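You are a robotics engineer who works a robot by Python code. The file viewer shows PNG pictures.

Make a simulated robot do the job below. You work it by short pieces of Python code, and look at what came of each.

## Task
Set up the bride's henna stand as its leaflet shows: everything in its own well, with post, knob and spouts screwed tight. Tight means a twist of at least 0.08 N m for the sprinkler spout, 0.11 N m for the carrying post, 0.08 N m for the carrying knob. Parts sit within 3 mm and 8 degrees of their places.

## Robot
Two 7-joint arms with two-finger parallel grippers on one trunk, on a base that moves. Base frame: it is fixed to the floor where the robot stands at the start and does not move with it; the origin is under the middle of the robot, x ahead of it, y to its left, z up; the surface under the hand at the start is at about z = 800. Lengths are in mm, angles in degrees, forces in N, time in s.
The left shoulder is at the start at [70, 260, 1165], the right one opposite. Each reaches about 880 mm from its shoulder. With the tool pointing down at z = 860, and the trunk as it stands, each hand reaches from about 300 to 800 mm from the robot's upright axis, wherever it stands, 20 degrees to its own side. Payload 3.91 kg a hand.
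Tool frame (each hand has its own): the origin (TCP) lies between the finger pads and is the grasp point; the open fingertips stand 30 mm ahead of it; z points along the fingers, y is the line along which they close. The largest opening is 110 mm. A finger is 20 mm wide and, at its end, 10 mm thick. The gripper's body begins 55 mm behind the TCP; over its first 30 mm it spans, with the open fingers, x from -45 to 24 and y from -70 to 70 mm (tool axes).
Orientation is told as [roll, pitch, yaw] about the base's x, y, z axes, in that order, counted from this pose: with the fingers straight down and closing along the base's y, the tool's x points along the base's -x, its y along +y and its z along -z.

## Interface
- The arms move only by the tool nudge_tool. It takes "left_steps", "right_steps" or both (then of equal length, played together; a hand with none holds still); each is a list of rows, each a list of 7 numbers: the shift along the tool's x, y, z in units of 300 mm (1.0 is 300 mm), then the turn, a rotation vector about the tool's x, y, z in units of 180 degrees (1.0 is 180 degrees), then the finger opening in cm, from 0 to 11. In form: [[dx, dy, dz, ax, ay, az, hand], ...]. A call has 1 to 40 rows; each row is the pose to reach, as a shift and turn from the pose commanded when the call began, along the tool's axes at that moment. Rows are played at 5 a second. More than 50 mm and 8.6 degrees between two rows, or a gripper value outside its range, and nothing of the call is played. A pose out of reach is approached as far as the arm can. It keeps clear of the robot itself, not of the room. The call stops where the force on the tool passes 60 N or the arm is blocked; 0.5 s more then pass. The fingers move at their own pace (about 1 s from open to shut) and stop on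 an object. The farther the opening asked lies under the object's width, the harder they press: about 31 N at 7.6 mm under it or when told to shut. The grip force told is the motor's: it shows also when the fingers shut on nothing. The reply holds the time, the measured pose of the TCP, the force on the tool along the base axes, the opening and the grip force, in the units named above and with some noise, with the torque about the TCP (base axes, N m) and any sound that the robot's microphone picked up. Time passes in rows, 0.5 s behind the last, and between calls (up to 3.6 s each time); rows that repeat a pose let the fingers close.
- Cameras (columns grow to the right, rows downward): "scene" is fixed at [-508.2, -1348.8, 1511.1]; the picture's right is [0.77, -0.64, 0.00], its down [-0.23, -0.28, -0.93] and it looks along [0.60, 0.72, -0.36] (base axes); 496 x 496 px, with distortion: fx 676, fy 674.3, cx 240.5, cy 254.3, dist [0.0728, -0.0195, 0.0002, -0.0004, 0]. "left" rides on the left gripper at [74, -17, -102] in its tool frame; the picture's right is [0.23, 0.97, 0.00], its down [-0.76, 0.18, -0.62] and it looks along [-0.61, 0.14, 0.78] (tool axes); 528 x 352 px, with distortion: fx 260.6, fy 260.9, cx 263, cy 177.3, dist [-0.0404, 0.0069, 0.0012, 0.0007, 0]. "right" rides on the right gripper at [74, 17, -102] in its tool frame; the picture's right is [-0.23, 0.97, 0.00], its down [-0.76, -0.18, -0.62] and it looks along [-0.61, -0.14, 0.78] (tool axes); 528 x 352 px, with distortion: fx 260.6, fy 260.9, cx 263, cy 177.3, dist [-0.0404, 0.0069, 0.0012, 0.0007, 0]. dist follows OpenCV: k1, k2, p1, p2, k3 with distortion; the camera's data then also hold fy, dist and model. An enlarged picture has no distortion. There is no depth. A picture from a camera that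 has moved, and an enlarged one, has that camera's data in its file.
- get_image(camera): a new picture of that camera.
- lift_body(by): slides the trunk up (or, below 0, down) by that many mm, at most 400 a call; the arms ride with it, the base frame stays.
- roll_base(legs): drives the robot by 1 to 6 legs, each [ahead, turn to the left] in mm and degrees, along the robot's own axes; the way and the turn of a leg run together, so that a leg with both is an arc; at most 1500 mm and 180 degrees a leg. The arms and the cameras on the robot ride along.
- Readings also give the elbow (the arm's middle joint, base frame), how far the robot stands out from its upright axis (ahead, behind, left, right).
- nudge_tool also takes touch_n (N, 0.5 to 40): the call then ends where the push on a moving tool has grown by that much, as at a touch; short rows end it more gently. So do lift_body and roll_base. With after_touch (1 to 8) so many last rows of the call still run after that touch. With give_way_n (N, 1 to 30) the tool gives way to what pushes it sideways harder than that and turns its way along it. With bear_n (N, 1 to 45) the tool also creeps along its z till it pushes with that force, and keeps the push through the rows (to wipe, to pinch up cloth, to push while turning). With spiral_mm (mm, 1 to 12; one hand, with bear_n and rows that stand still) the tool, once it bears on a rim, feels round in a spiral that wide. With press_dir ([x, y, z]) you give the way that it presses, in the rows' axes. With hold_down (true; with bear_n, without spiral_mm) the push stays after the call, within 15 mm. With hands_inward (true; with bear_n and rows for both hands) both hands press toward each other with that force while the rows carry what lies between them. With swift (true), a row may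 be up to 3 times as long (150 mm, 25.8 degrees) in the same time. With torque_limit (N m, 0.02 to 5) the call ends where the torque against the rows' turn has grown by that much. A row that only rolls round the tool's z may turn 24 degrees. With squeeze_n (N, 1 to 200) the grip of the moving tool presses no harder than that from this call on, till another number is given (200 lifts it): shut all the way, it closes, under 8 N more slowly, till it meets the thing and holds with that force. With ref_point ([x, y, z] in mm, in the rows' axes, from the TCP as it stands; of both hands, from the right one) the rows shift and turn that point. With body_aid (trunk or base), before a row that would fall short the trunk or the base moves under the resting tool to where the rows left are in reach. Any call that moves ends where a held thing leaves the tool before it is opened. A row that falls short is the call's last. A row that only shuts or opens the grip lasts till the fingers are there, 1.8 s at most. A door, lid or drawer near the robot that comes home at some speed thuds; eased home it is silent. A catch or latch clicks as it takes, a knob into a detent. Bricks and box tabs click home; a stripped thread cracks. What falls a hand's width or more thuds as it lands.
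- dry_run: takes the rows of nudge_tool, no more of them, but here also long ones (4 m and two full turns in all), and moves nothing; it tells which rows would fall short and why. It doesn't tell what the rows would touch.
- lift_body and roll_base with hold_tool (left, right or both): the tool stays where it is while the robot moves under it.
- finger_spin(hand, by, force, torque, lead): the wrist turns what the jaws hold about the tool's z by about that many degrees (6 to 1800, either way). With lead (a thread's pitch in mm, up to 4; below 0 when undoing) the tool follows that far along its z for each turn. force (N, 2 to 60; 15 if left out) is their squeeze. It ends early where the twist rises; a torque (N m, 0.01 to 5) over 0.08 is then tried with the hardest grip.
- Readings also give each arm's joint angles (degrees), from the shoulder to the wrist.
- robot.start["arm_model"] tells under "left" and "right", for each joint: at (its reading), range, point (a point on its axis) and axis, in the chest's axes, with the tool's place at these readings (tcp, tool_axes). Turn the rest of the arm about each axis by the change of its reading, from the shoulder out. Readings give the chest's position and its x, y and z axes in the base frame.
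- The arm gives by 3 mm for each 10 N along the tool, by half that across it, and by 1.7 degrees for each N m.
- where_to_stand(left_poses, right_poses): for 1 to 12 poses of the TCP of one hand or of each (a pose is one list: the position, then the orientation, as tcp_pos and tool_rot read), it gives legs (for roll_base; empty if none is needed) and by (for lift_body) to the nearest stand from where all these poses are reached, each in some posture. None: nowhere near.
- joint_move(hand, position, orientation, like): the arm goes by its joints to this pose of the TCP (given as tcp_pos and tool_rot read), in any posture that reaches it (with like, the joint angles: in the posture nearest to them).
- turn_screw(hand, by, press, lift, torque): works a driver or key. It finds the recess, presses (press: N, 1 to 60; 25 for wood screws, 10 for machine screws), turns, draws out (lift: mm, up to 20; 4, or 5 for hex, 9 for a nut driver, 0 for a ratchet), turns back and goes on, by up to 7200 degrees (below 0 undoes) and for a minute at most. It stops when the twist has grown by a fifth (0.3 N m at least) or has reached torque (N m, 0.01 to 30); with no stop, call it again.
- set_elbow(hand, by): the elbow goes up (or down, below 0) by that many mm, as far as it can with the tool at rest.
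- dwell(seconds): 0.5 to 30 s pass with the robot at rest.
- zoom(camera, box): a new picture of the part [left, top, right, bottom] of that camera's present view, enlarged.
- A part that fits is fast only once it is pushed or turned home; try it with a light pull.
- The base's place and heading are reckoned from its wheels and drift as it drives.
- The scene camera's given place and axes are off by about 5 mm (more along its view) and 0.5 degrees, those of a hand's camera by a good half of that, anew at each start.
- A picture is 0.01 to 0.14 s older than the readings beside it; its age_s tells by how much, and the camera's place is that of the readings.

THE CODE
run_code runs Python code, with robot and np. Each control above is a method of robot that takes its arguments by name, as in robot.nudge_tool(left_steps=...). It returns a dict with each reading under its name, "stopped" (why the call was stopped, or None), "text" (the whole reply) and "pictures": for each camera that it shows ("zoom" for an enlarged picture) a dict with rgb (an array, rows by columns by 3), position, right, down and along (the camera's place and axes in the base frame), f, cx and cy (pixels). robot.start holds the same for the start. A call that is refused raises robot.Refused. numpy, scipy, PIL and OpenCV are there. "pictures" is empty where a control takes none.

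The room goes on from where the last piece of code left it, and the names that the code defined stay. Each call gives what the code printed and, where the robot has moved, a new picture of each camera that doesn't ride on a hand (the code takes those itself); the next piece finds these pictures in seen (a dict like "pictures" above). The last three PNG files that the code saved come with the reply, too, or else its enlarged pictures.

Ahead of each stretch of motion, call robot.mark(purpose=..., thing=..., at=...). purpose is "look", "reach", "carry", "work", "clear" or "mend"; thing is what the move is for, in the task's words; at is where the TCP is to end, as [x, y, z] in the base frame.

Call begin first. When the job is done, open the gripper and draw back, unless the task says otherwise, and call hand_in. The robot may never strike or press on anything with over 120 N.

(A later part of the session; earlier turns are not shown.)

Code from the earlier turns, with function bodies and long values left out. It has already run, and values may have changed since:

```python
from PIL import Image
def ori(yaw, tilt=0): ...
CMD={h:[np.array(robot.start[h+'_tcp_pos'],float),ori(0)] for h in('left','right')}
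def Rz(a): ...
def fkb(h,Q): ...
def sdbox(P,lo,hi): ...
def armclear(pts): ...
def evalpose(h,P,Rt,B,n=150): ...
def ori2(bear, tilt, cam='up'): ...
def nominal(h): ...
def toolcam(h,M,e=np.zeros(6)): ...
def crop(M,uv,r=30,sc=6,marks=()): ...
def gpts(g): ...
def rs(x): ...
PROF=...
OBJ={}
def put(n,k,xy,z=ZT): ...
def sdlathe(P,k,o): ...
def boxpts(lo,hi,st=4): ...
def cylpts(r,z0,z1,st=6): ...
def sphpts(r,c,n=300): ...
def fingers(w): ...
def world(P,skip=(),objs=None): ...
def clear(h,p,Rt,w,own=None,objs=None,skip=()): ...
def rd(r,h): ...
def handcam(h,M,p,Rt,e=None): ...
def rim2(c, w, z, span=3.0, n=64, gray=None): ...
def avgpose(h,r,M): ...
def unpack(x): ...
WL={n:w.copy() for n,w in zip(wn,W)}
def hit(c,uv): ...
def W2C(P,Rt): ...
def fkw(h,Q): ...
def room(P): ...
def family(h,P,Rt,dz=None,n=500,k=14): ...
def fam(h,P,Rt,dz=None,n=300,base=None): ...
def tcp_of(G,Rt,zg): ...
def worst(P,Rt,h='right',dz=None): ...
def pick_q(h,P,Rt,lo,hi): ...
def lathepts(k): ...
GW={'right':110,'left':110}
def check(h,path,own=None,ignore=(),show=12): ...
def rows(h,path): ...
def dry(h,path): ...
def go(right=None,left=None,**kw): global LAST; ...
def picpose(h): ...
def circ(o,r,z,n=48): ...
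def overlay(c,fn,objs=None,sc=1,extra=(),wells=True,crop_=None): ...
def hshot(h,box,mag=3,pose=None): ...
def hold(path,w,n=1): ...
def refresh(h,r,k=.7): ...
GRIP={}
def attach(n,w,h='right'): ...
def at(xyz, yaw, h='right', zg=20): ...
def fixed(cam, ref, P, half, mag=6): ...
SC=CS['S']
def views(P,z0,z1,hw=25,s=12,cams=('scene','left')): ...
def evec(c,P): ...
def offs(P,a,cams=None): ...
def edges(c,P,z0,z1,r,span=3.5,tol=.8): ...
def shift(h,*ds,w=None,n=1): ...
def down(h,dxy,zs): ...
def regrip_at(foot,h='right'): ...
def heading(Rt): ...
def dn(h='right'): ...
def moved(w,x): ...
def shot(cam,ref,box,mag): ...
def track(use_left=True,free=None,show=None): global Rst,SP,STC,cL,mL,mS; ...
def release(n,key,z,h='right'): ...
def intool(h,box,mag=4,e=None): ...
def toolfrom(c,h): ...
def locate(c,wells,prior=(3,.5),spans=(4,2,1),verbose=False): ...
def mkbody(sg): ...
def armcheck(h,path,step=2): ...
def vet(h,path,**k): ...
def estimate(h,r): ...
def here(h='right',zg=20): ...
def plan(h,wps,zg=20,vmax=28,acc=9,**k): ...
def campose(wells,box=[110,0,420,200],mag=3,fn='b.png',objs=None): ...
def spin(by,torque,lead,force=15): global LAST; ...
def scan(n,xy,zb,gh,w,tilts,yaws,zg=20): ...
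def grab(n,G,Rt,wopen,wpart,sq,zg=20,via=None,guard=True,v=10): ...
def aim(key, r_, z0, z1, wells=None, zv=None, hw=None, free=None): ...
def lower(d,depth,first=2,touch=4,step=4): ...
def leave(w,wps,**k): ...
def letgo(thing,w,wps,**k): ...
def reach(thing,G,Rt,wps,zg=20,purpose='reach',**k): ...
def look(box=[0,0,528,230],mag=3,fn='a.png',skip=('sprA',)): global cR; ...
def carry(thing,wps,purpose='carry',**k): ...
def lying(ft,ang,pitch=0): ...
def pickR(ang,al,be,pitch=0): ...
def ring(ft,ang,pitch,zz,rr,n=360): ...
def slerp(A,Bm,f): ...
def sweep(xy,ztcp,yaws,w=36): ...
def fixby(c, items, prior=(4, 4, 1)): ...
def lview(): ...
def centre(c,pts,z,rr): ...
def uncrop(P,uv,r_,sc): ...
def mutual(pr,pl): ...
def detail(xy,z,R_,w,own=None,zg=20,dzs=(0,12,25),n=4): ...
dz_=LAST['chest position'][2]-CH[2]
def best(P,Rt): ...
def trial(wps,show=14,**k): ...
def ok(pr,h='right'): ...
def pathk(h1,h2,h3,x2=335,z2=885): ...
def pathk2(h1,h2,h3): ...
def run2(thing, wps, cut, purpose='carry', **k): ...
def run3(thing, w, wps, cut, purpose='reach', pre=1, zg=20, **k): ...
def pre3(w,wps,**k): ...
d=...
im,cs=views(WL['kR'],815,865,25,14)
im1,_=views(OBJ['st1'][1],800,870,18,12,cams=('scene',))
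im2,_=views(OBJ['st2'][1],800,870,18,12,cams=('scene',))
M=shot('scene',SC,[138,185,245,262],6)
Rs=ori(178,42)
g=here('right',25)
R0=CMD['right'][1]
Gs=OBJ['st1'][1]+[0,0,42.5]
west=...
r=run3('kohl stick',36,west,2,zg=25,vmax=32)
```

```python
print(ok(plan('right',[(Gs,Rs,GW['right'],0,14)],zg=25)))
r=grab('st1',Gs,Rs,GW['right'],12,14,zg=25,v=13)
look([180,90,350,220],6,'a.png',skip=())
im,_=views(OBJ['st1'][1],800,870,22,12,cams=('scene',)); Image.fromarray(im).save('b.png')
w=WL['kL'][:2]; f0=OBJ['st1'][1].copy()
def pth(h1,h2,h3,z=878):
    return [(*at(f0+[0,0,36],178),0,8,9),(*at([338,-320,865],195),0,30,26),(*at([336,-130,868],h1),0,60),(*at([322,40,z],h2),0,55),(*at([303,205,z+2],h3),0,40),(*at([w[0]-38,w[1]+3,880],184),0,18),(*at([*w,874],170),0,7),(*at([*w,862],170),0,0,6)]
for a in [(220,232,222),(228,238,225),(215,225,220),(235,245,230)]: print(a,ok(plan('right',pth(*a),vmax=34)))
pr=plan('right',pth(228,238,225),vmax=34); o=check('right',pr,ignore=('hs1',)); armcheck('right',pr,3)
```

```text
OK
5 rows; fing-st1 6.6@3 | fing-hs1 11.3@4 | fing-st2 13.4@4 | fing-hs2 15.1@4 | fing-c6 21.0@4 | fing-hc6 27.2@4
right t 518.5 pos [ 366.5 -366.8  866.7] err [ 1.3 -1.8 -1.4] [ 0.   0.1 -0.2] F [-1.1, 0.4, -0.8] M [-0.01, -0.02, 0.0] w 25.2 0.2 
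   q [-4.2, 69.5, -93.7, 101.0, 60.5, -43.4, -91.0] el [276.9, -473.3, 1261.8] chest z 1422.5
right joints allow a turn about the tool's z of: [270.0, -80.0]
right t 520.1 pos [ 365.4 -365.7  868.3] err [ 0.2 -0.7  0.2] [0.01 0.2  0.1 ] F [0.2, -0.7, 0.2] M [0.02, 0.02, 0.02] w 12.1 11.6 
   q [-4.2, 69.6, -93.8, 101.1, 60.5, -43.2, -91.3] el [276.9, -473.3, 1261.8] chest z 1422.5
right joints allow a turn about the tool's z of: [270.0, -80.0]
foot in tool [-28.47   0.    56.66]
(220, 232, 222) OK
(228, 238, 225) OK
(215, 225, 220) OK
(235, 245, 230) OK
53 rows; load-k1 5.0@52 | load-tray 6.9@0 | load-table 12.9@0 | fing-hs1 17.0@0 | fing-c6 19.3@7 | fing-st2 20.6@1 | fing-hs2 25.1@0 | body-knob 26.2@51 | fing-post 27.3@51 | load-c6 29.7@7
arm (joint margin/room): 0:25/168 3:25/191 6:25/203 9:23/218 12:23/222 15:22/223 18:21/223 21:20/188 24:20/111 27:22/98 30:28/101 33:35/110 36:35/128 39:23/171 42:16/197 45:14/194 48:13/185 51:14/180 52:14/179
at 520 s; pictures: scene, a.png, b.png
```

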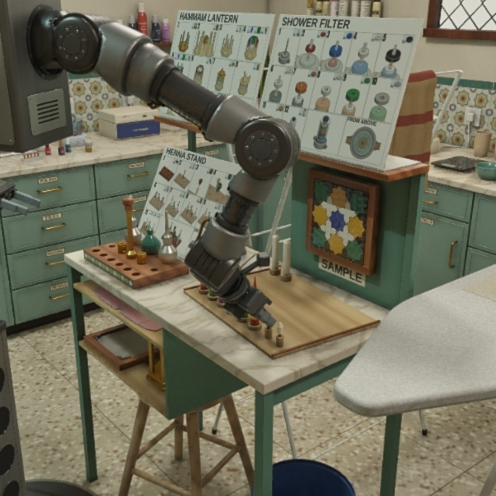

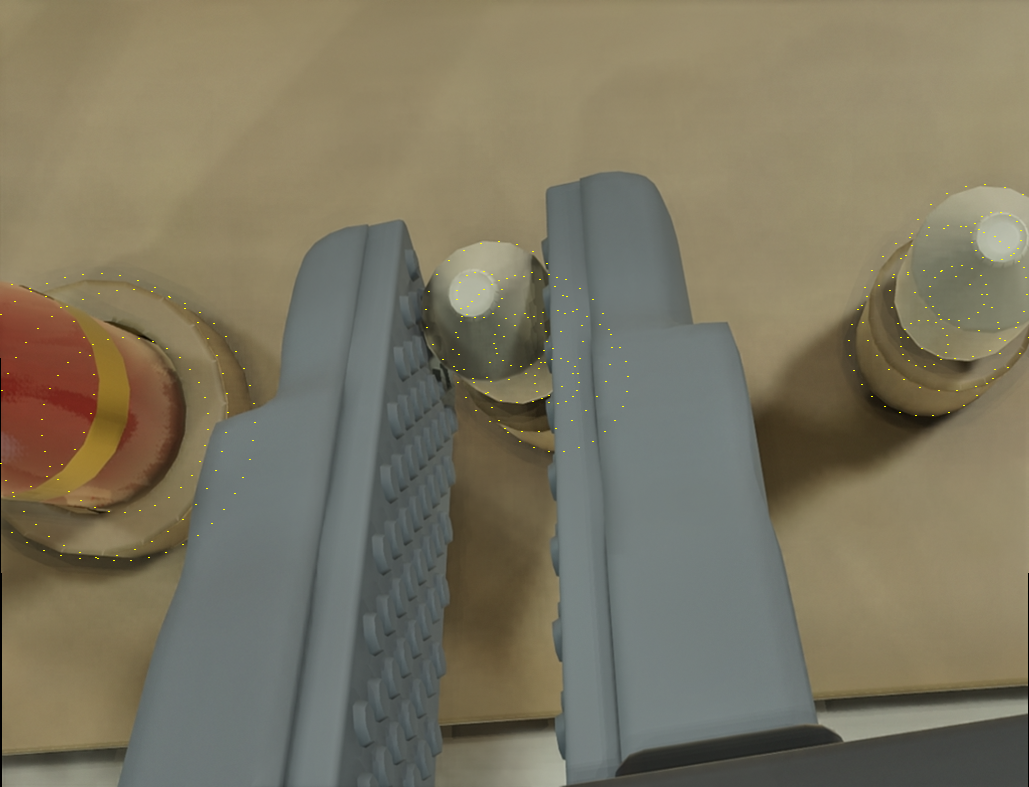

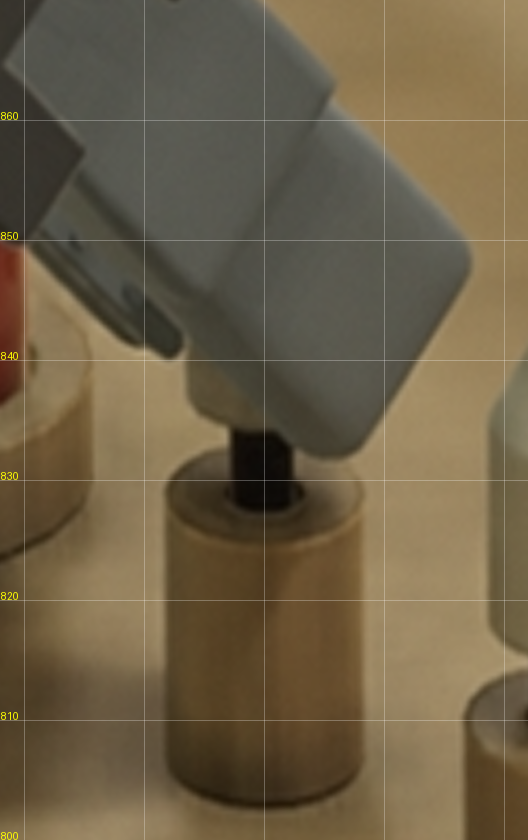

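```python
def run2(thing,wps,cut,purpose='carry',ignore=(),**k):
    pr=plan('right',wps,**k); o=check('right',pr,show=12,ignore=ignore); t=ok(pr)
    if t!='OK' or o[0][1][0]<2.5: print('NOT RUN',t); return None
    if len(pr)<=40:
        robot.mark(purpose=purpose,thing=thing,at=pr[-1][0].round().tolist()); r=go(right=pr); refresh('right',r,.5); return r
    p1=plan('right',wps[:cut+1],**k)
    if len(p1)>40 or ok(p1)!='OK': print('NOT RUN first half',len(p1)); return None
    robot.mark(purpose=purpose,thing=thing,at=pr[-1][0].round().tolist()); r=go(right=p1)
    if r['stopped'] or np.linalg.norm(rd(r,'right')[0]-p1[-1][0])>8: print('HALTED'); return None
    p2=plan('right',wps[cut+1:],**k); o=check('right',p2,show=12); t=ok(p2)
    if t!='OK' or o[0][1][0]<2.5: print('second half NOT RUN',t); return None
    r=go(right=p2); refresh('right',r,.5); return r
full=[(*at(f0+[0,0,38],178),0,9,9),(*at([332,-338,865],192),0,26,26),(*at([332,-130,868],224),0,60),(*at([322,40,878],236),0,55),(*at([305,205,880],224),0,40),(*at([w[0]-38,w[1]+3,880],184),0,18),(*at([*w,874],171),0,7),(*at([*w,862],171),0,0,6)]
r=run2('kohl stick',full,4,ignore=('hs1',),vmax=35)
def pin(key):
    track(); P=WL[key]; im,cs=views(P,846,900,16,22); Image.fromarray(im).save('a.png'); out=[]
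    for c in cs:
        e=[edges(c,P,838,848,12.9,span=2),edges(c,P,866,873,2.7,span=4,tol=.4),edges(c,P,875,882,2.7,span=4,tol=.4)]; print([(float(a),float(b)) for a,b in e]); out.append([x[0] for x in e])
    out=np.array(out); print('pot',offs(P,out[:,0]),'pin low',offs(P,out[:,1]),'pin high',offs(P,out[:,2])); return offs(P,out[:,1]-out[:,0])
if r: d=pin('kL'); print(d)
```

```text
51 rows; load-k1 5.0@50 | load-tray 6.8@0 | load-table 12.8@0 | fing-hs1 17.0@0 | fing-st2 20.6@1 | fing-hs2 25.1@0 | body-knob 25.3@49 | fing-c6 26.4@6 | fing-post 27.0@49
right t 527.4 pos [293.3 192.  940.5] err [ 0.3 -1.4 -0.7] [ 0.11  0.01 -0.03] F [-1.2, 0.5, 0.6] M [0.05, -0.01, -0.01] w 12.1 11.8 
   q [29.8, 19.1, -94.9, 106.2, 55.9, -73.3, -150.0] el [301.1, -162.2, 1102.0] chest z 1421.7
right joints allow a turn about the tool's z of: [170.0, -200.0]
18 rows; load-k1 5.0@17 | body-knob 25.3@16 | fing-post 27.0@17
right t 531.3 pos [353.4 241.8 922.7] err [-1.3 -2.5 -0.5] [ 0.22 -0.11  0.  ] F [-0.6, -0.9, -0.3] M [0.0, 0.0, 0.0] w 12.1 11.6 
   q [40.5, -3.4, -97.8, 66.3, 62.1, -101.0, -113.9] el [274.0, -3.8, 1133.1] chest z 1421.3
right joints allow a turn about the tool's z of: [300.0, -170.0]
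stand [ 0.64 -0.86 -0.15] left cam [-0.23  0.25 -0.04 -0.01  0.01 -0.  ] med 0.19
[(-0.25, 12.95), (-0.25, 2.6), (-0.25, 2.6)]
[(0.8, 12.85), (0.6, 2.45), (0.6, 2.5)]
pot [-0.58 -0.55] pin low [-0.48 -0.36] pin high [-0.48 -0.36]
[0.1  0.19]
at 531 s; pictures: scene, a.png
```

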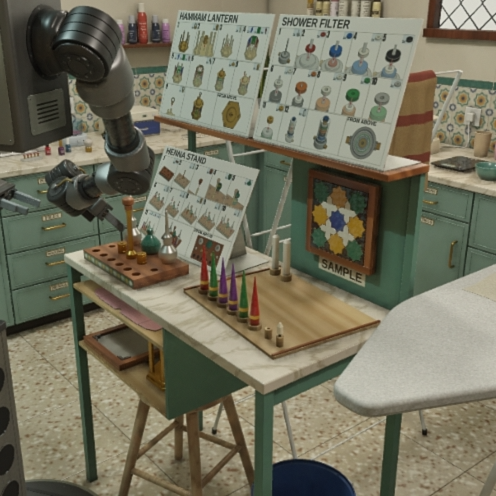

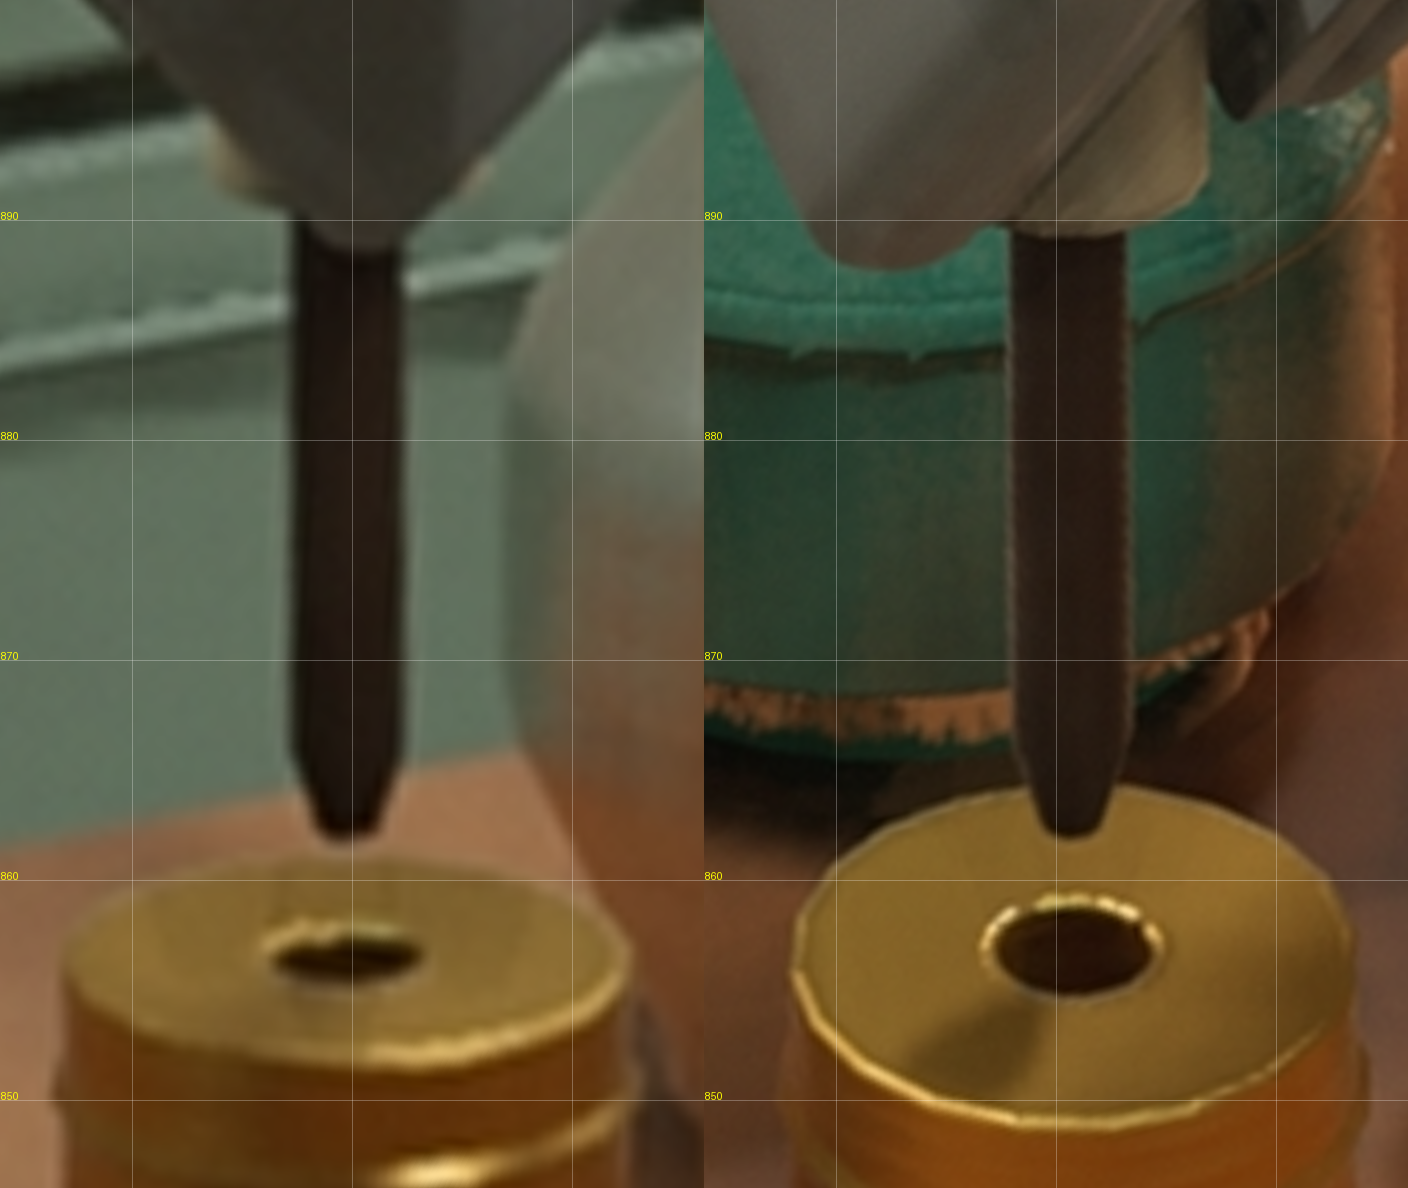

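```python
t=ok(down('right',d,list(-np.arange(2,40,4.)))); print(t)
if t=='OK':
    r=lower(d,35.5,touch=3)
    im,cs=views(WL['kL'],840,895,22,16); Image.fromarray(im).save('a.png')
```

```text
OK
right t 534.4 pos [354.9 246.3 887.2] err [1.  2.2 2.3] [ 0.13 -0.09 -0.02] F [0.2, -0.7, -0.4] M [0.01, 0.0, -0.02] w 12.1 12.3 
   q [34.2, -6.4, -89.5, 57.2, 58.8, -89.8, -115.6] el [238.6, -6.8, 1113.3] chest z 1421.5
right joints allow a turn about the tool's z of: [30.0, -210.0]
stopped in row 12 (right hand): the force on the tool changed by as much as was asked; the commanded pose now lies on the row's line, as far along as the tool got
went down about 36.8 of 35.5
at 534 s; pictures: scene, a.png
```

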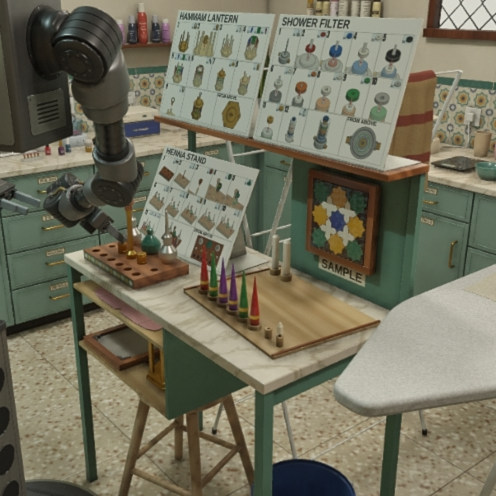

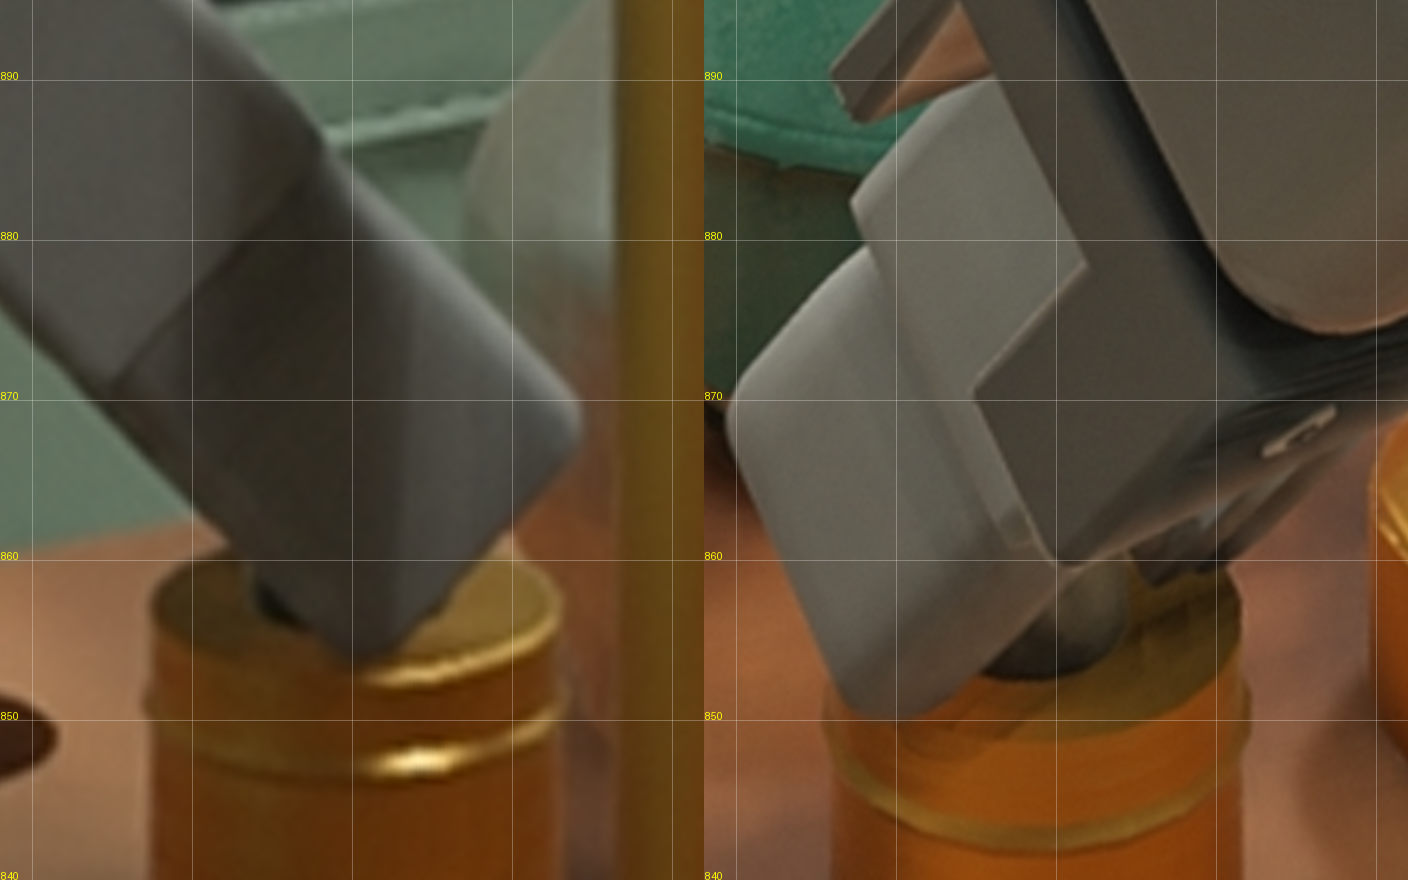

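```python
release('st1','kL',827)
Rs=ori(184,33); Gs=OBJ['st2'][1]+[0,0,42]
g=here('right',25); R0=CMD['right'][1]
back=[(g-36*R0[:,2]+[0,0,4],ori(175,42),26,16,14),([303,205,912],ori(222,41),26,40),([322,40,908],ori(234,36),26,55),([336,-130,905],ori(220,33),26,60),([336,-360,903],ori(194,33),26,30),(Gs-45*Rs[:,2],Rs,26,0,20)]
r=run3('second kohl stick',26,back,2,zg=25,vmax=35)
if r: look([170,40,380,190],5,'a.png',skip=()); im,cs=views(WL['kL'],825,890,22,12); Image.fromarray(im).save('b.png')
```

```text
44 rows; fing-k1 0.9@0 | fing-st1 6.3@0 | body-knob 16.7@0 | fing-post 21.0@0 | fing-sprB 25.4@0 | fing-stand 28.7@0 | fing-c6 29.5@34
NOT RUN OK
at 534 s; pictures: scene
```

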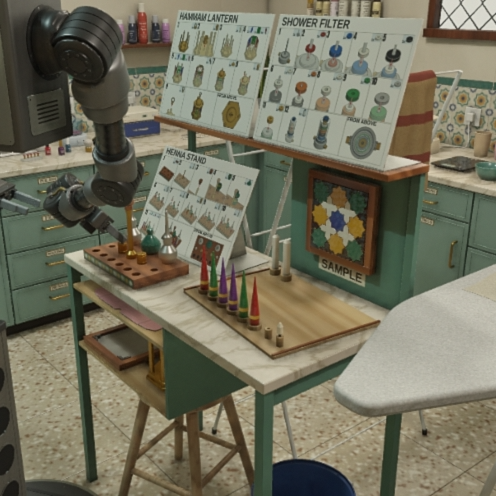

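```python
def run3(thing,w,wps,cut,purpose='reach',pre=1,zg=20,**k):
    g0=GW['right']; p,Rt=CMD['right']; GW['right']=w; head=[(p,Rt,w)]*pre
    bad=lambda o: any(v<2.5 and (i>0 or v<0) for _,(v,i) in o)
    pr=head+plan('right',wps,zg=zg,**k); o=check('right',pr,show=12); t=ok(pr)
    if t!='OK' or bad(o): GW['right']=g0; print('NOT RUN',t); return None
    if len(pr)<=40:
        robot.mark(purpose=purpose,thing=thing,at=pr[-1][0].round().tolist()); r=go(right=pr); refresh('right',r,.5); return r
    p1=head+plan('right',wps[:cut+1],zg=zg,**k)
    if ok(p1)!='OK': GW['right']=g0; print('NOT RUN first half'); return None
    robot.mark(purpose=purpose,thing=thing,at=pr[-1][0].round().tolist()); r=go(right=p1)
    if r['stopped'] or np.linalg.norm(rd(r,'right')[0]-p1[-1][0])>8: print('HALTED'); return None
    p2=plan('right',wps[cut+1:],zg=zg,**k); o=check('right',p2,show=12); t=ok(p2)
    if t!='OK' or bad(o): print('second half NOT RUN',t); return None
    r=go(right=p2); refresh('right',r,.5); return r
back=[(g-36*R0[:,2]+[0,0,6],ori(175,42),26,16,15),([303,205,912],ori(220,41),26,40),([322,40,908],ori(232,36),26,55),([334,-130,905],ori(218,33),26,60),([334,-360,903],ori(192,33),26,30),(Gs-45*Rs[:,2],Rs,26,0,24)]
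for v in (37,38,39,40):
    n=len(plan('right',back,zg=25,vmax=v))+1
    if n<=40: break
print(v,n)
r=run3('second kohl stick',26,back,2,zg=25,vmax=v if n<=40 else 35)
if r: look([170,40,380,190],5,'a.png',skip=()); im,cs=views(WL['kL'],825,890,22,12); Image.fromarray(im).save('b.png')
```

```text
40 43
44 rows; fing-k1 0.9@0 | fing-st1 6.3@0 | body-knob 16.7@0 | fing-post 21.0@0 | fing-sprB 25.4@0 | fing-stand 28.7@0
right t 540.2 pos [314.8  27.7 927.2] err [ 1.8 -0.7 -1. ] [-0.16  0.12 -0.1 ] F [0.9, -0.6, -0.1] M [-0.01, 0.01, -0.01] w 26.1 0.1 
   q [28.7, 48.6, -95.1, 122.6, 21.4, -61.7, -123.1] el [354.0, -328.8, 1181.5] chest z 1421.2
right joints allow a turn about the tool's z of: [340.0, -50.0]
22 rows; 
right t 544.9 pos [ 338.4 -413.7  909.7] err [-0.2 -2.9  2. ] [ 0.26 -0.08 -0.14] F [-0.3, 0.0, -0.1] M [0.02, -0.01, 0.0] w 26.1 0.1 
   q [-2.5, 81.8, -101.9, 107.9, 52.9, -33.9, -84.9] el [293.5, -499.7, 1336.6] chest z 1423.1
right joints allow a turn about the tool's z of: [250.0, -80.0]
at 545 s; pictures: scene, a.png, b.png
```

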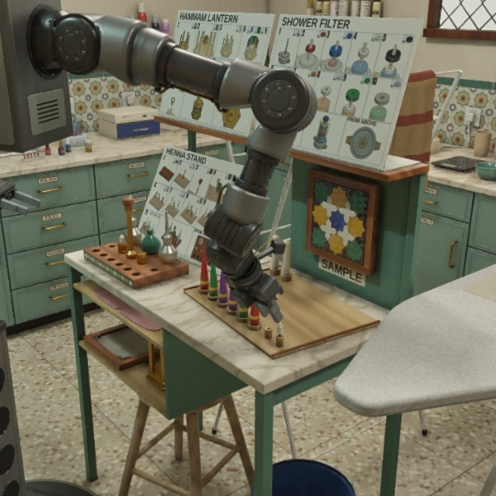

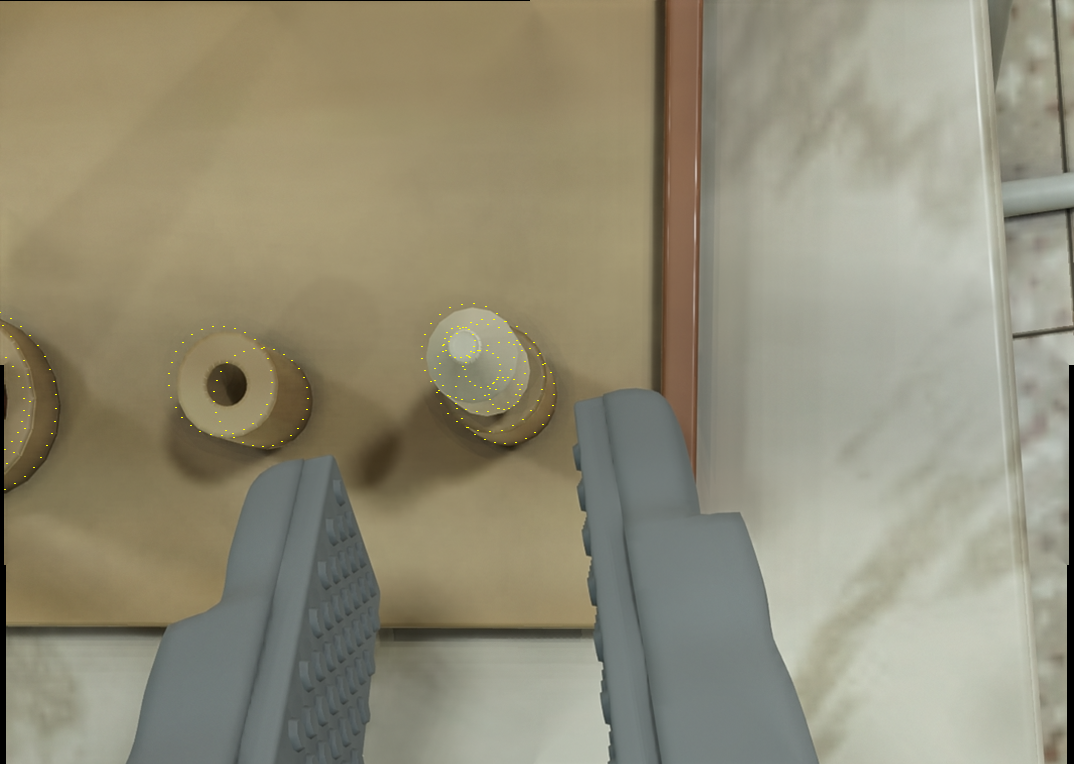

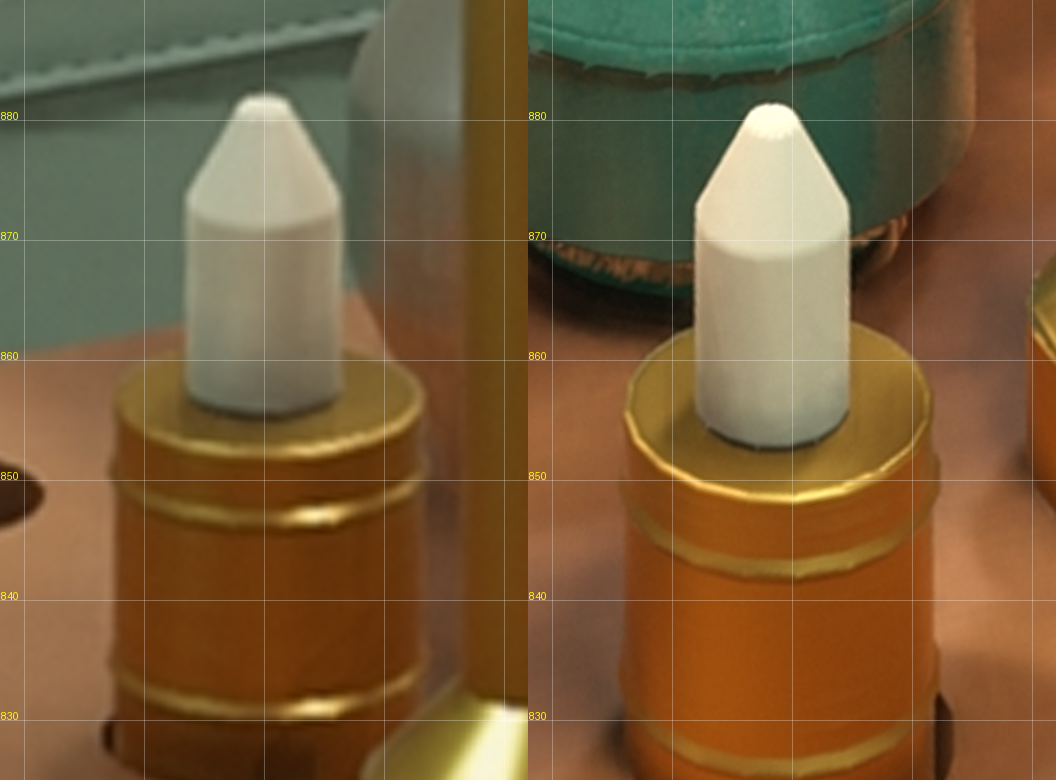

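```python
Gs=OBJ['st2'][1]+[-.4,-.3,42]; OBJ['st2'][1][:2]+=[-.4,-.3]
r=grab('st2',Gs,Rs,GW['right'],12,14,zg=25,v=13)
look([180,90,350,220],6,'b.png',skip=())
w=WL['kR'][:2]; f0=OBJ['st2'][1].copy()
full=[(*at(f0+[0,0,38],184),0,9,9),(*at([330,-370,866],194),0,26,26),(*at([332,-130,868],220),0,60),(*at([335,50,880],226),0,45),(*at([w[0]-14,w[1]-20,880],223),0,14,22),(*at([*w,874],222),0,6,11),(*at([*w,862],222),0,0,6)]
if not r['stopped'] and 11<r['right_grip_width']<13.5:
    r=run2('second kohl stick',full,3,ignore=('hs2',),vmax=34)
    if r: d=pin('kR'); print(d)
```

```text
5 rows; fing-st2 6.6@3 | fing-hs2 11.8@4 | fing-hs1 18.6@4
right t 547.2 pos [ 363.  -410.3  869.3] err [ 0.4 -0.9 -0.7] [ 0.26 -0.08 -0.04] F [0.3, 0.4, 0.0] M [-0.03, 0.0, -0.02] w 26.1 0.0 
   q [0.6, 77.9, -99.2, 99.2, 44.1, -32.5, -78.5] el [295.5, -488.5, 1308.6] chest z 1423.1
right joints allow a turn about the tool's z of: [250.0, -90.0]
right t 548.7 pos [ 363.5 -411.1  869.5] err [ 0.9 -1.7 -0.5] [-0.18  0.19 -0.21] F [0.0, 0.5, 0.8] M [0.01, -0.03, -0.02] w 12.1 11.8 
   q [0.7, 78.0, -99.1, 99.4, 43.4, -32.9, -78.4] el [296.8, -485.9, 1314.7] chest z 1423.1
right joints allow a turn about the tool's z of: [250.0, -90.0]
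foot in tool [-23.12  -0.    59.96]
33 rows; load-k2 5.0@32 | load-tray 6.8@0 | load-table 12.8@0 | fing-hs2 17.1@0 | fing-post 25.5@31 | fing-hs1 27.4@0
right t 555.7 pos [358.5 127.6 924.7] err [-1.6 -1.4 -0.2] [ 0.01 -0.12  0.19] F [0.2, -0.3, 0.4] M [0.0, 0.0, 0.06] w 12.1 12.0 
   q [35.3, 33.0, -76.4, 108.6, -32.2, -69.0, -78.1] el [364.2, -224.7, 1154.6] chest z 1422.0
right joints allow a turn about the tool's z of: [230.0, -160.0]
stand [ 0.65 -0.87 -0.15] left cam [ 0.12 -0.23 -0.02  0.01 -0.01  0.  ] med 0.26
[(-0.35, 12.9), (-0.7, 2.5), (-0.7, 2.45)]
[(-0.25, 12.9), (1.35, 2.6), (1.5, 2.7)]
pot [-0.07  0.58] pin low [-1.19 -0.65] pin high [-1.27 -0.79]
[-1.12 -1.22]
at 556 s; pictures: scene, b.png, a.png
```

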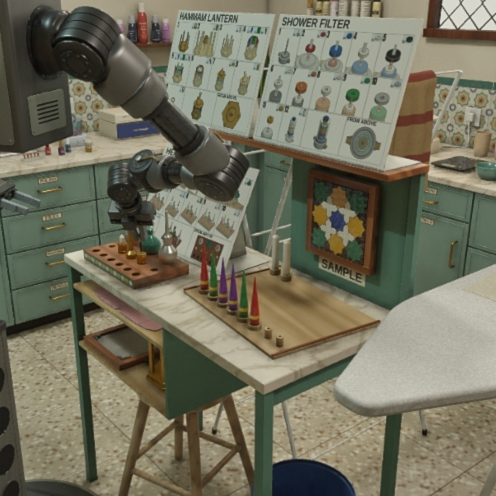

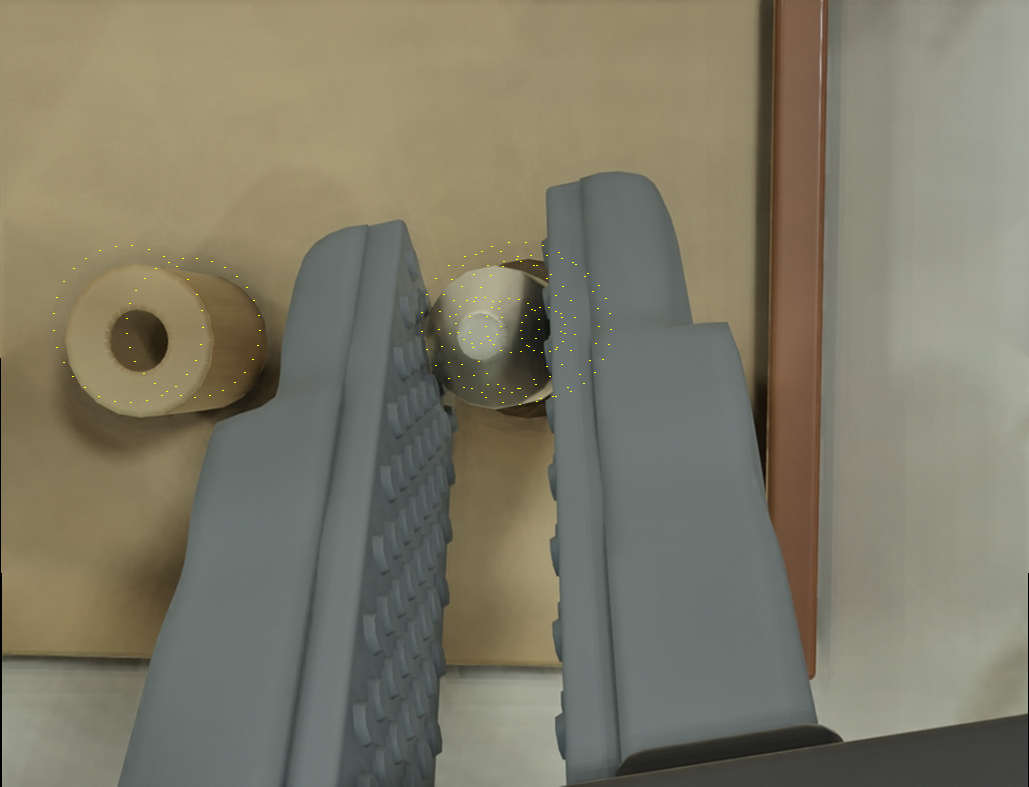

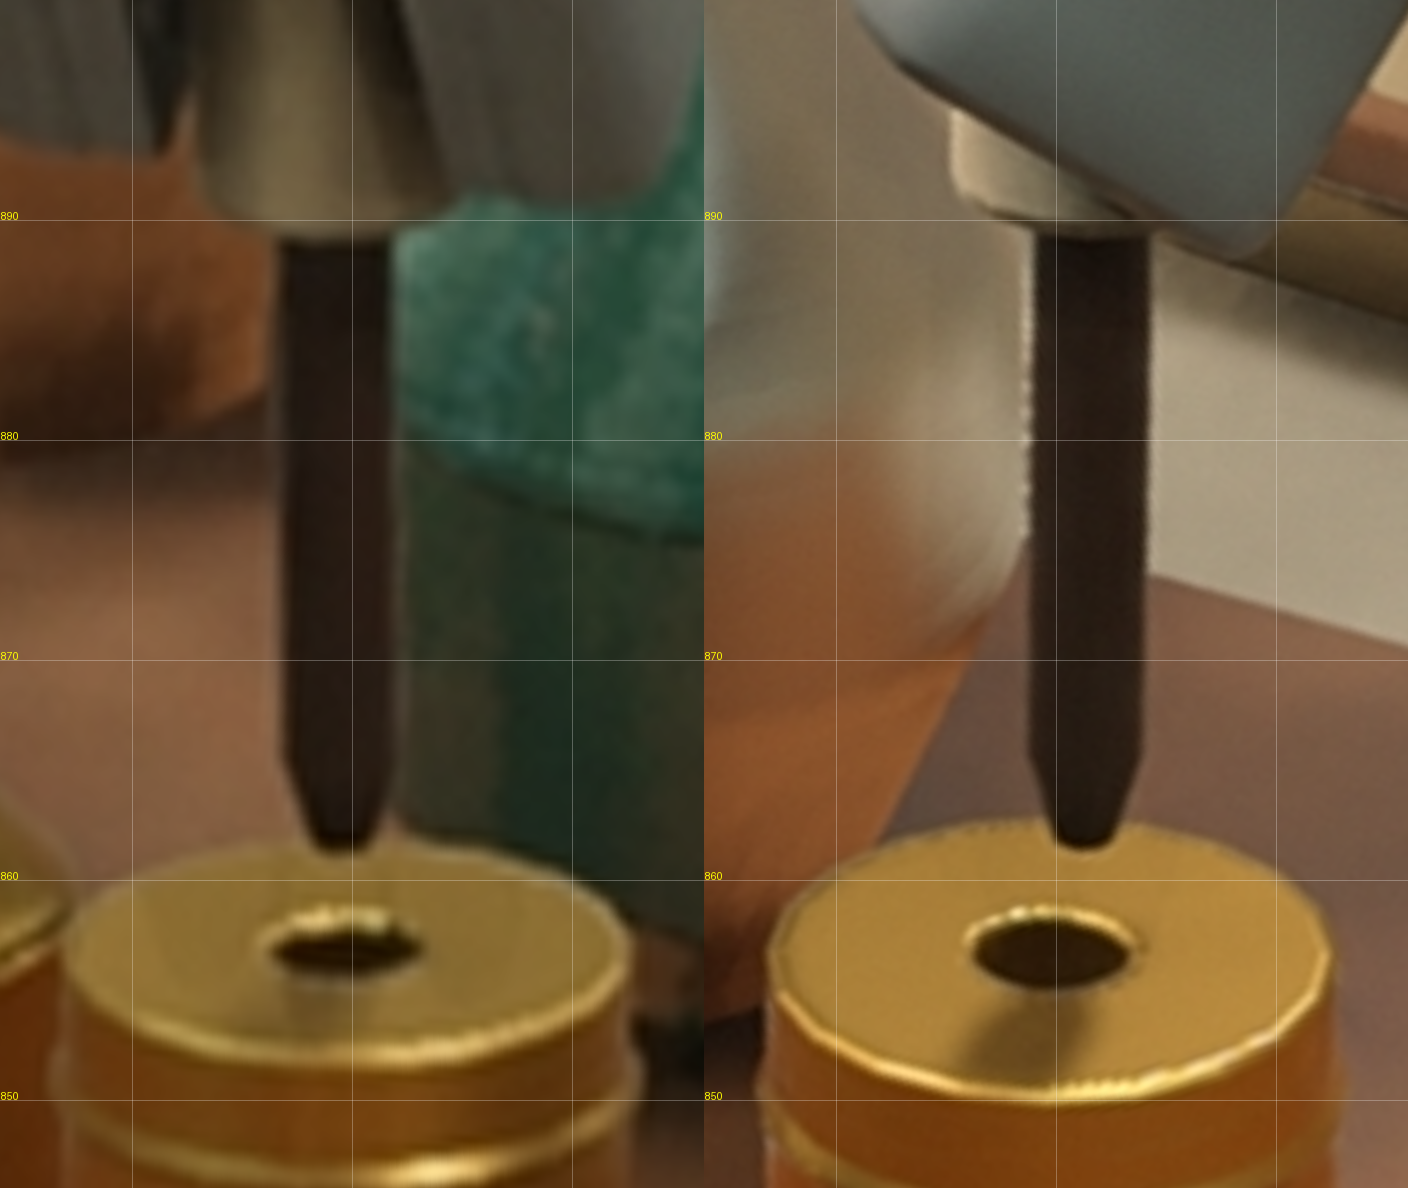

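```python
r=lower(np.array([-.9,-.95]),35,touch=3)
im,cs=views(WL['kR'],840,895,22,14); Image.fromarray(im).save('a.png')
OBJ['st2'][1]=np.r_[WL['kR'][:2],827]
for t in (25,30,35):
    for y in (180,190,200,210): print('cL',t,y,detail(WL['cL'],881,ori(y,t),30,dzs=(0,12,25)),'|',best(tcp_of([*WL['cL'][:2],905],ori(y,t),20),ori(y,t)))
for t in (25,30):
    for y in (195,210,225): print('cR',t,y,detail(WL['cR'],881,ori(y,t),30,dzs=(0,12,25)),'|',best(tcp_of([*WL['cR'][:2],905],ori(y,t),20),ori(y,t)))
for n in ('cd1','cd2'):
    for t in (28,32,36):
        for y in (175,190,205): print(n,t,y,detail(OBJ[n][1],877,ori(y,t),32,n,dzs=(0,16,30)),'|',worst(tcp_of(OBJ[n][1]+[0,0,100],ori(y,t),20),ori(y,t),'right',dz_)[:45])
```

```text
right t 558.7 pos [361.3 128.3 889.7] err [ 0.7 -1.4  3.2] [0.12 0.1  0.08] F [0.0, 0.2, -0.3] M [-0.02, 0.0, 0.01] w 12.1 11.1 
   q [37.9, 32.6, -86.9, 102.8, -16.9, -64.5, -84.5] el [369.3, -214.1, 1156.9] chest z 1421.9
right joints allow a turn about the tool's z of: [220.0, -150.0]
stopped in row 12 (right hand): the force on the tool changed by as much as was asked; the commanded pose now lies on the row's line, as far along as the tool got
went down about 34.5 of 35
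cL 25 180 f-sprB 24 f-k1 26 f-st1 31 f-sp1 32 |  17@147
cL 25 190 f-sprB 21 f-k1 26 f-sp1 28 f-st1 30 |  20@146
cL 25 200 f-sprB 18 f-sp1 24 f-k1 26 f-st1 29 |  22@134
cL 25 210 f-sprB 16 f-sp1 22 b-knob 23 f-k1 28 |  25@117
cL 30 180 f-sprB 24 f-k1 26 f-st1 31 f-sp1 31 |  18@141
cL 30 190 f-sprB 21 f-k1 26 f-sp1 27 f-st1 30 |  22@139
cL 30 200 f-sprB 19 f-sp1 24 f-k1 27 f-st1 29 |  24@135
cL 30 210 f-sprB 17 f-sp1 22 b-knob 23 f-st1 28 |  27@130
cL 35 180 f-sprB 25 f-k1 26 f-st1 31 f-sp1 31 |  19@135
cL 35 190 f-sprB 22 f-k1 26 f-sp1 27 f-st1 30 |  22@135
cL 35 200 f-sprB 19 f-sp1 24 f-k1 27 f-st1 28 |  26@129
cL 35 210 f-sprB 17 f-sp1 22 b-knob 23 f-st1 26 |  29@123
cR 25 195 f-k2 28 f-sprA 28 f-st2 29 f-sp2 37 |  26@145
cR 25 210 f-sprA 27 f-st2 27 f-k2 28 f-sp2 35 |  32@153
cR 25 225 f-sprA 23 f-st2 30 f-k2 30 f-sp2 30 |  32@ 93
cR 30 195 f-k2 28 f-sprA 28 f-st2 29 f-sp2 36 |  27@130
cR 30 210 f-sprA 27 f-st2 27 f-k2 29 f-sp2 35 |  32@111
cR 30 225 f-sprA 23 f-st2 30 f-sp2 30 f-k2 30 |  30@123
cd1 28 175 f-cd2 10 b-leaflet 20 b-shelf 25 b-cd2 31 | 30:14/-5 50:43/-10 70:42/-11 90:36/-11 110:37
cd1 28 190 f-cd2 7 b-shelf 24 b-cd2 25 b-leaflet 29 | 30:10/-3 50:42/-5 70:50/-5 90:44/-5 110:39/-1
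cd1 28 205 f-cd2 2 b-cd2 19 b-shelf 21 b-panel 31 | 30:9/-5 50:41/-6 70:55/-7 90:48/-7 110:39/-4 
cd1 32 175 f-cd2 10 b-leaflet 20 b-cd2 32 b-shelf 39 | 30:6/6 50:40/2 70:45/2 90:42/3 110:47/13 130:
cd1 32 190 f-cd2 7 b-cd2 25 b-leaflet 30 b-frame 37 | 30:9/8 50:39/8 70:55/8 90:51/11 110:47/19 130
cd1 32 205 f-cd2 2 b-cd2 19 b-shelf 33 b-frame 37 | 30:6/5 50:38/6 70:60/7 90:55/9 110:47/15 130:
cd1 36 175 f-cd2 10 b-leaflet 19 b-cd2 34 f-hd1 40 | 30:10/15 50:36/13 70:49/13 90:52/18 110:54/33
cd1 36 190 f-cd2 7 b-cd2 26 b-leaflet 31 f-hd1 40 | 30:8/18 50:35/19 70:57/22 90:58/28 110:56/42 
cd1 36 205 f-cd2 2 b-cd2 19 b-frame 39 f-hd1 40 | 30:7/16 50:39/18 70:59/21 90:59/26 110:54/35 
cd2 28 175 f-cd1 10 b-frame 20 b-shelf 29 b-cd1 32 | 30:13/0 50:45/-2 70:45/-2 90:39/-1 110:36/5 1
cd2 28 190 f-cd1 12 b-frame 19 b-shelf 29 f-frame 34 | 30:11/4 50:47/4 70:53/4 90:46/6 110:39/11 130
cd2 28 205 b-frame 11 f-cd1 11 b-shelf 24 f-frame 28 | 30:8/3 50:49/3 70:58/3 90:49/3 110:38/7 130:3
cd2 32 175 f-cd1 10 b-frame 32 b-cd1 34 f-frame 39 | 30:10/11 50:45/10 70:50/11 90:45/15 110:47/25
cd2 32 190 f-cd1 12 b-frame 30 f-frame 33 f-hd2 40 | 30:10/16 50:46/16 70:57/18 90:54/22 110:47/31
cd2 32 205 f-cd1 11 b-frame 22 f-frame 28 b-shelf 36 | 30:9/14 50:49/15 70:59/17 90:55/20 110:45/26 
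cd2 36 175 f-cd1 10 b-cd1 37 f-frame 39 f-hd2 40 | 30:13/21 50:43/21 70:55/23 90:54/31 110:56/47
cd2 36 190 f-cd1 12 f-frame 33 f-hd2 40 f-hd1 42 | 30:8/27 50:46/28 70:55/33 90:56/41 110:56/52 
cd2 36 205 f-cd1 11 f-frame 28 b-frame 33 f-hd2 40 | 30:9/26 50:50/28 70:57/33 90:58/37 110:53/44
at 559 s; pictures: scene, a.png
```

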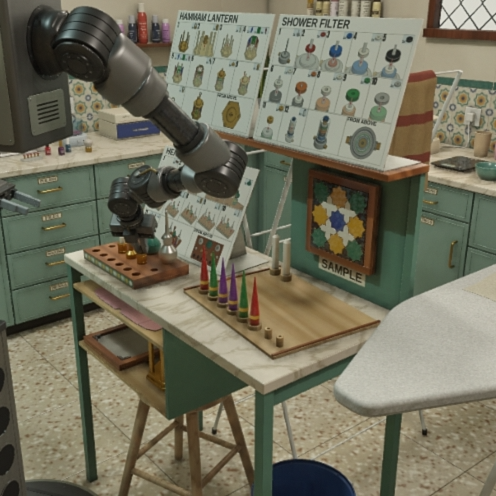

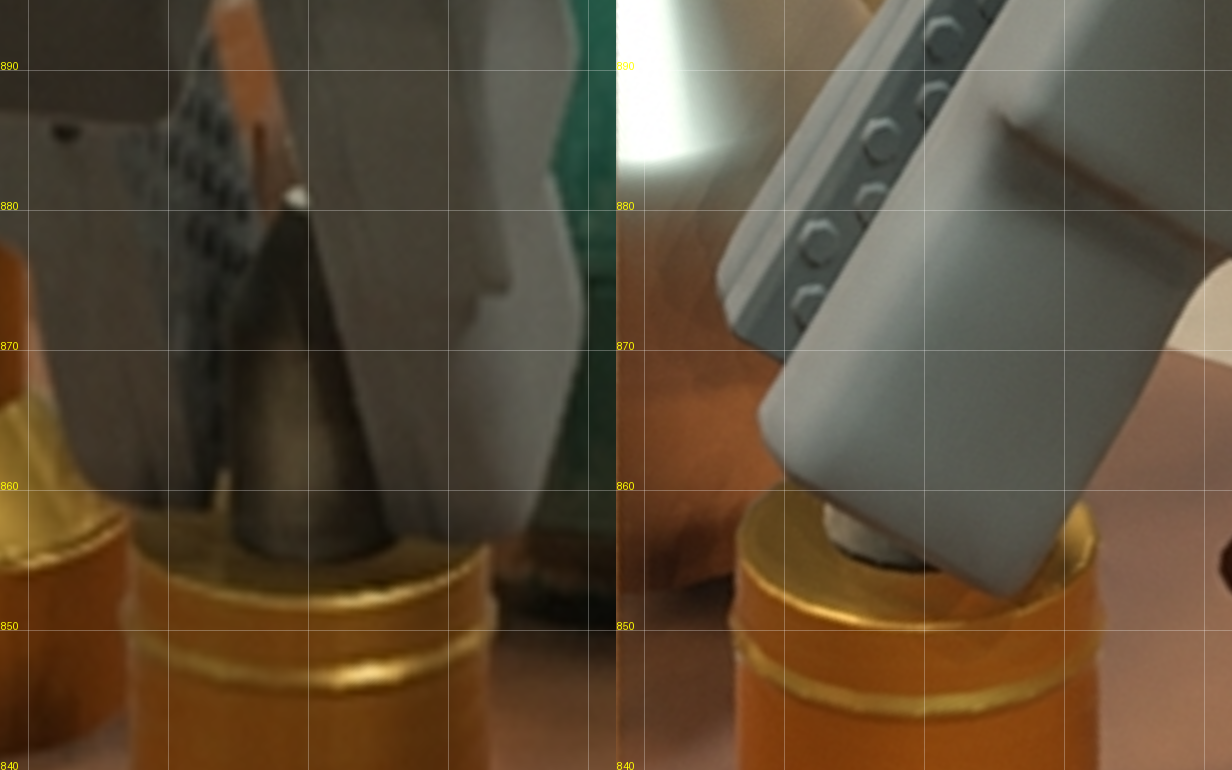

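```python
release('st2','kR',827)
for t in (38,42):
    for y in (195,205,215): print('cL',t,y,detail(WL['cL'],811+54,ori(y,t),30,dzs=(0,12,25)),'|',best(tcp_of([*WL['cL'][:2],890],ori(y,t),20),ori(y,t)))
    for y in (215,225,235): print('cR',t,y,detail(WL['cR'],811+54,ori(y,t),30,dzs=(0,12,25)),'|',best(tcp_of([*WL['cR'][:2],890],ori(y,t),20),ori(y,t)))
for n in ('cd2','cd1'):
    for t in (38,42):
        for y in (178,188,198): print(n,t,y,detail(OBJ[n][1],807+54,ori(y,t),31,n,dzs=(0,16,30)),'|',worst(tcp_of(OBJ[n][1]+[0,0,54+25],ori(y,t),20),ori(y,t),'right',dz_)[:45])
```

```text
cL 38 195 f-sprB 13 f-stand 22 f-k1 23 f-st1 24 |  24@125
cL 38 205 f-sprB 10 f-st1 20 f-stand 22 f-k1 22 |  28@123
cL 38 215 f-sprB 9 b-knob 17 f-st1 18 f-sp1 21 |  31@118
cR 38 215 f-sprA 21 f-k2 22 f-stand 22 f-st2 27 |  33@124
cR 38 225 f-sprA 18 f-stand 22 f-k2 23 f-st2 29 |  32@ 90
cR 38 235 f-sprA 14 f-stand 22 f-sp2 26 f-k2 26 |  32@134
cL 42 195 f-sprB 13 f-stand 22 f-k1 23 f-st1 23 |  24@122
cL 42 205 f-sprB 10 f-st1 20 f-k1 21 f-stand 22 |  28@119
cL 42 215 f-sprB 9 f-st1 17 b-knob 17 f-k1 20 |  32@116
cR 42 215 f-sprA 21 f-k2 22 f-stand 22 f-st2 27 |  34@100
cR 42 225 f-sprA 18 f-stand 22 f-k2 23 f-st2 29 |  33@ 91
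cR 42 235 f-sprA 14 f-stand 22 f-sp2 26 f-k2 26 |  33@ 82
cd2 38 178 f-cd1 12 f-hd2 24 f-hd1 26 b-cd1 31 | 30:6/32 50:43/35 70:58/42 90:58/55 110:58/74 
cd2 38 188 f-cd1 13 f-hd2 24 f-hd1 27 f-frame 34 | 30:8/37 50:47/40 70:58/50 90:58/61 110:58/75 
cd2 38 198 f-cd1 12 f-hd2 24 f-hd1 28 f-frame 30 | 30:12/40 50:44/43 70:59/51 90:60/60 110:60/71
cd2 42 178 f-cd1 12 f-hd2 24 f-hd1 26 b-cd1 34 | 30:12/43 50:42/48 70:57/59 90:57/76 110:57/96
cd2 42 188 f-cd1 13 f-hd2 24 f-hd1 27 f-frame 34 | 30:11/49 50:45/54 70:57/68 90:57/82 110:57/95
cd2 42 198 f-cd1 12 f-hd2 24 f-hd1 28 f-frame 30 | 30:8/52 50:49/58 70:58/70 90:59/81 110:59/91 
cd1 38 178 f-cd2 10 b-leaflet 22 b-cd2 24 f-hd1 24 | 30:11/26 50:39/26 70:60/30 90:61/42 110:59/62
cd1 38 188 f-cd2 8 b-cd2 16 f-hd1 24 f-hd2 26 | 30:9/29 50:40/30 70:60/37 90:60/49 110:60/65 
cd1 38 198 f-cd2 5 b-cd2 10 f-hd1 24 f-hd2 27 | 30:10/30 50:41/32 70:61/39 90:61/49 110:61/61
cd1 42 178 f-cd2 10 b-leaflet 22 f-hd1 24 f-hd2 26 | 30:11/37 50:39/39 70:60/46 90:60/64 110:58/87
cd1 42 188 f-cd2 8 b-cd2 20 f-hd1 24 f-hd2 26 | 30:9/40 50:38/43 70:59/55 90:59/74 110:59/87 
cd1 42 198 f-cd2 5 b-cd2 13 f-hd1 24 f-hd2 27 | 30:8/41 50:39/45 70:60/58 90:60/69 110:60/84
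at 559 s; pictures: none, as the robot has not moved
```

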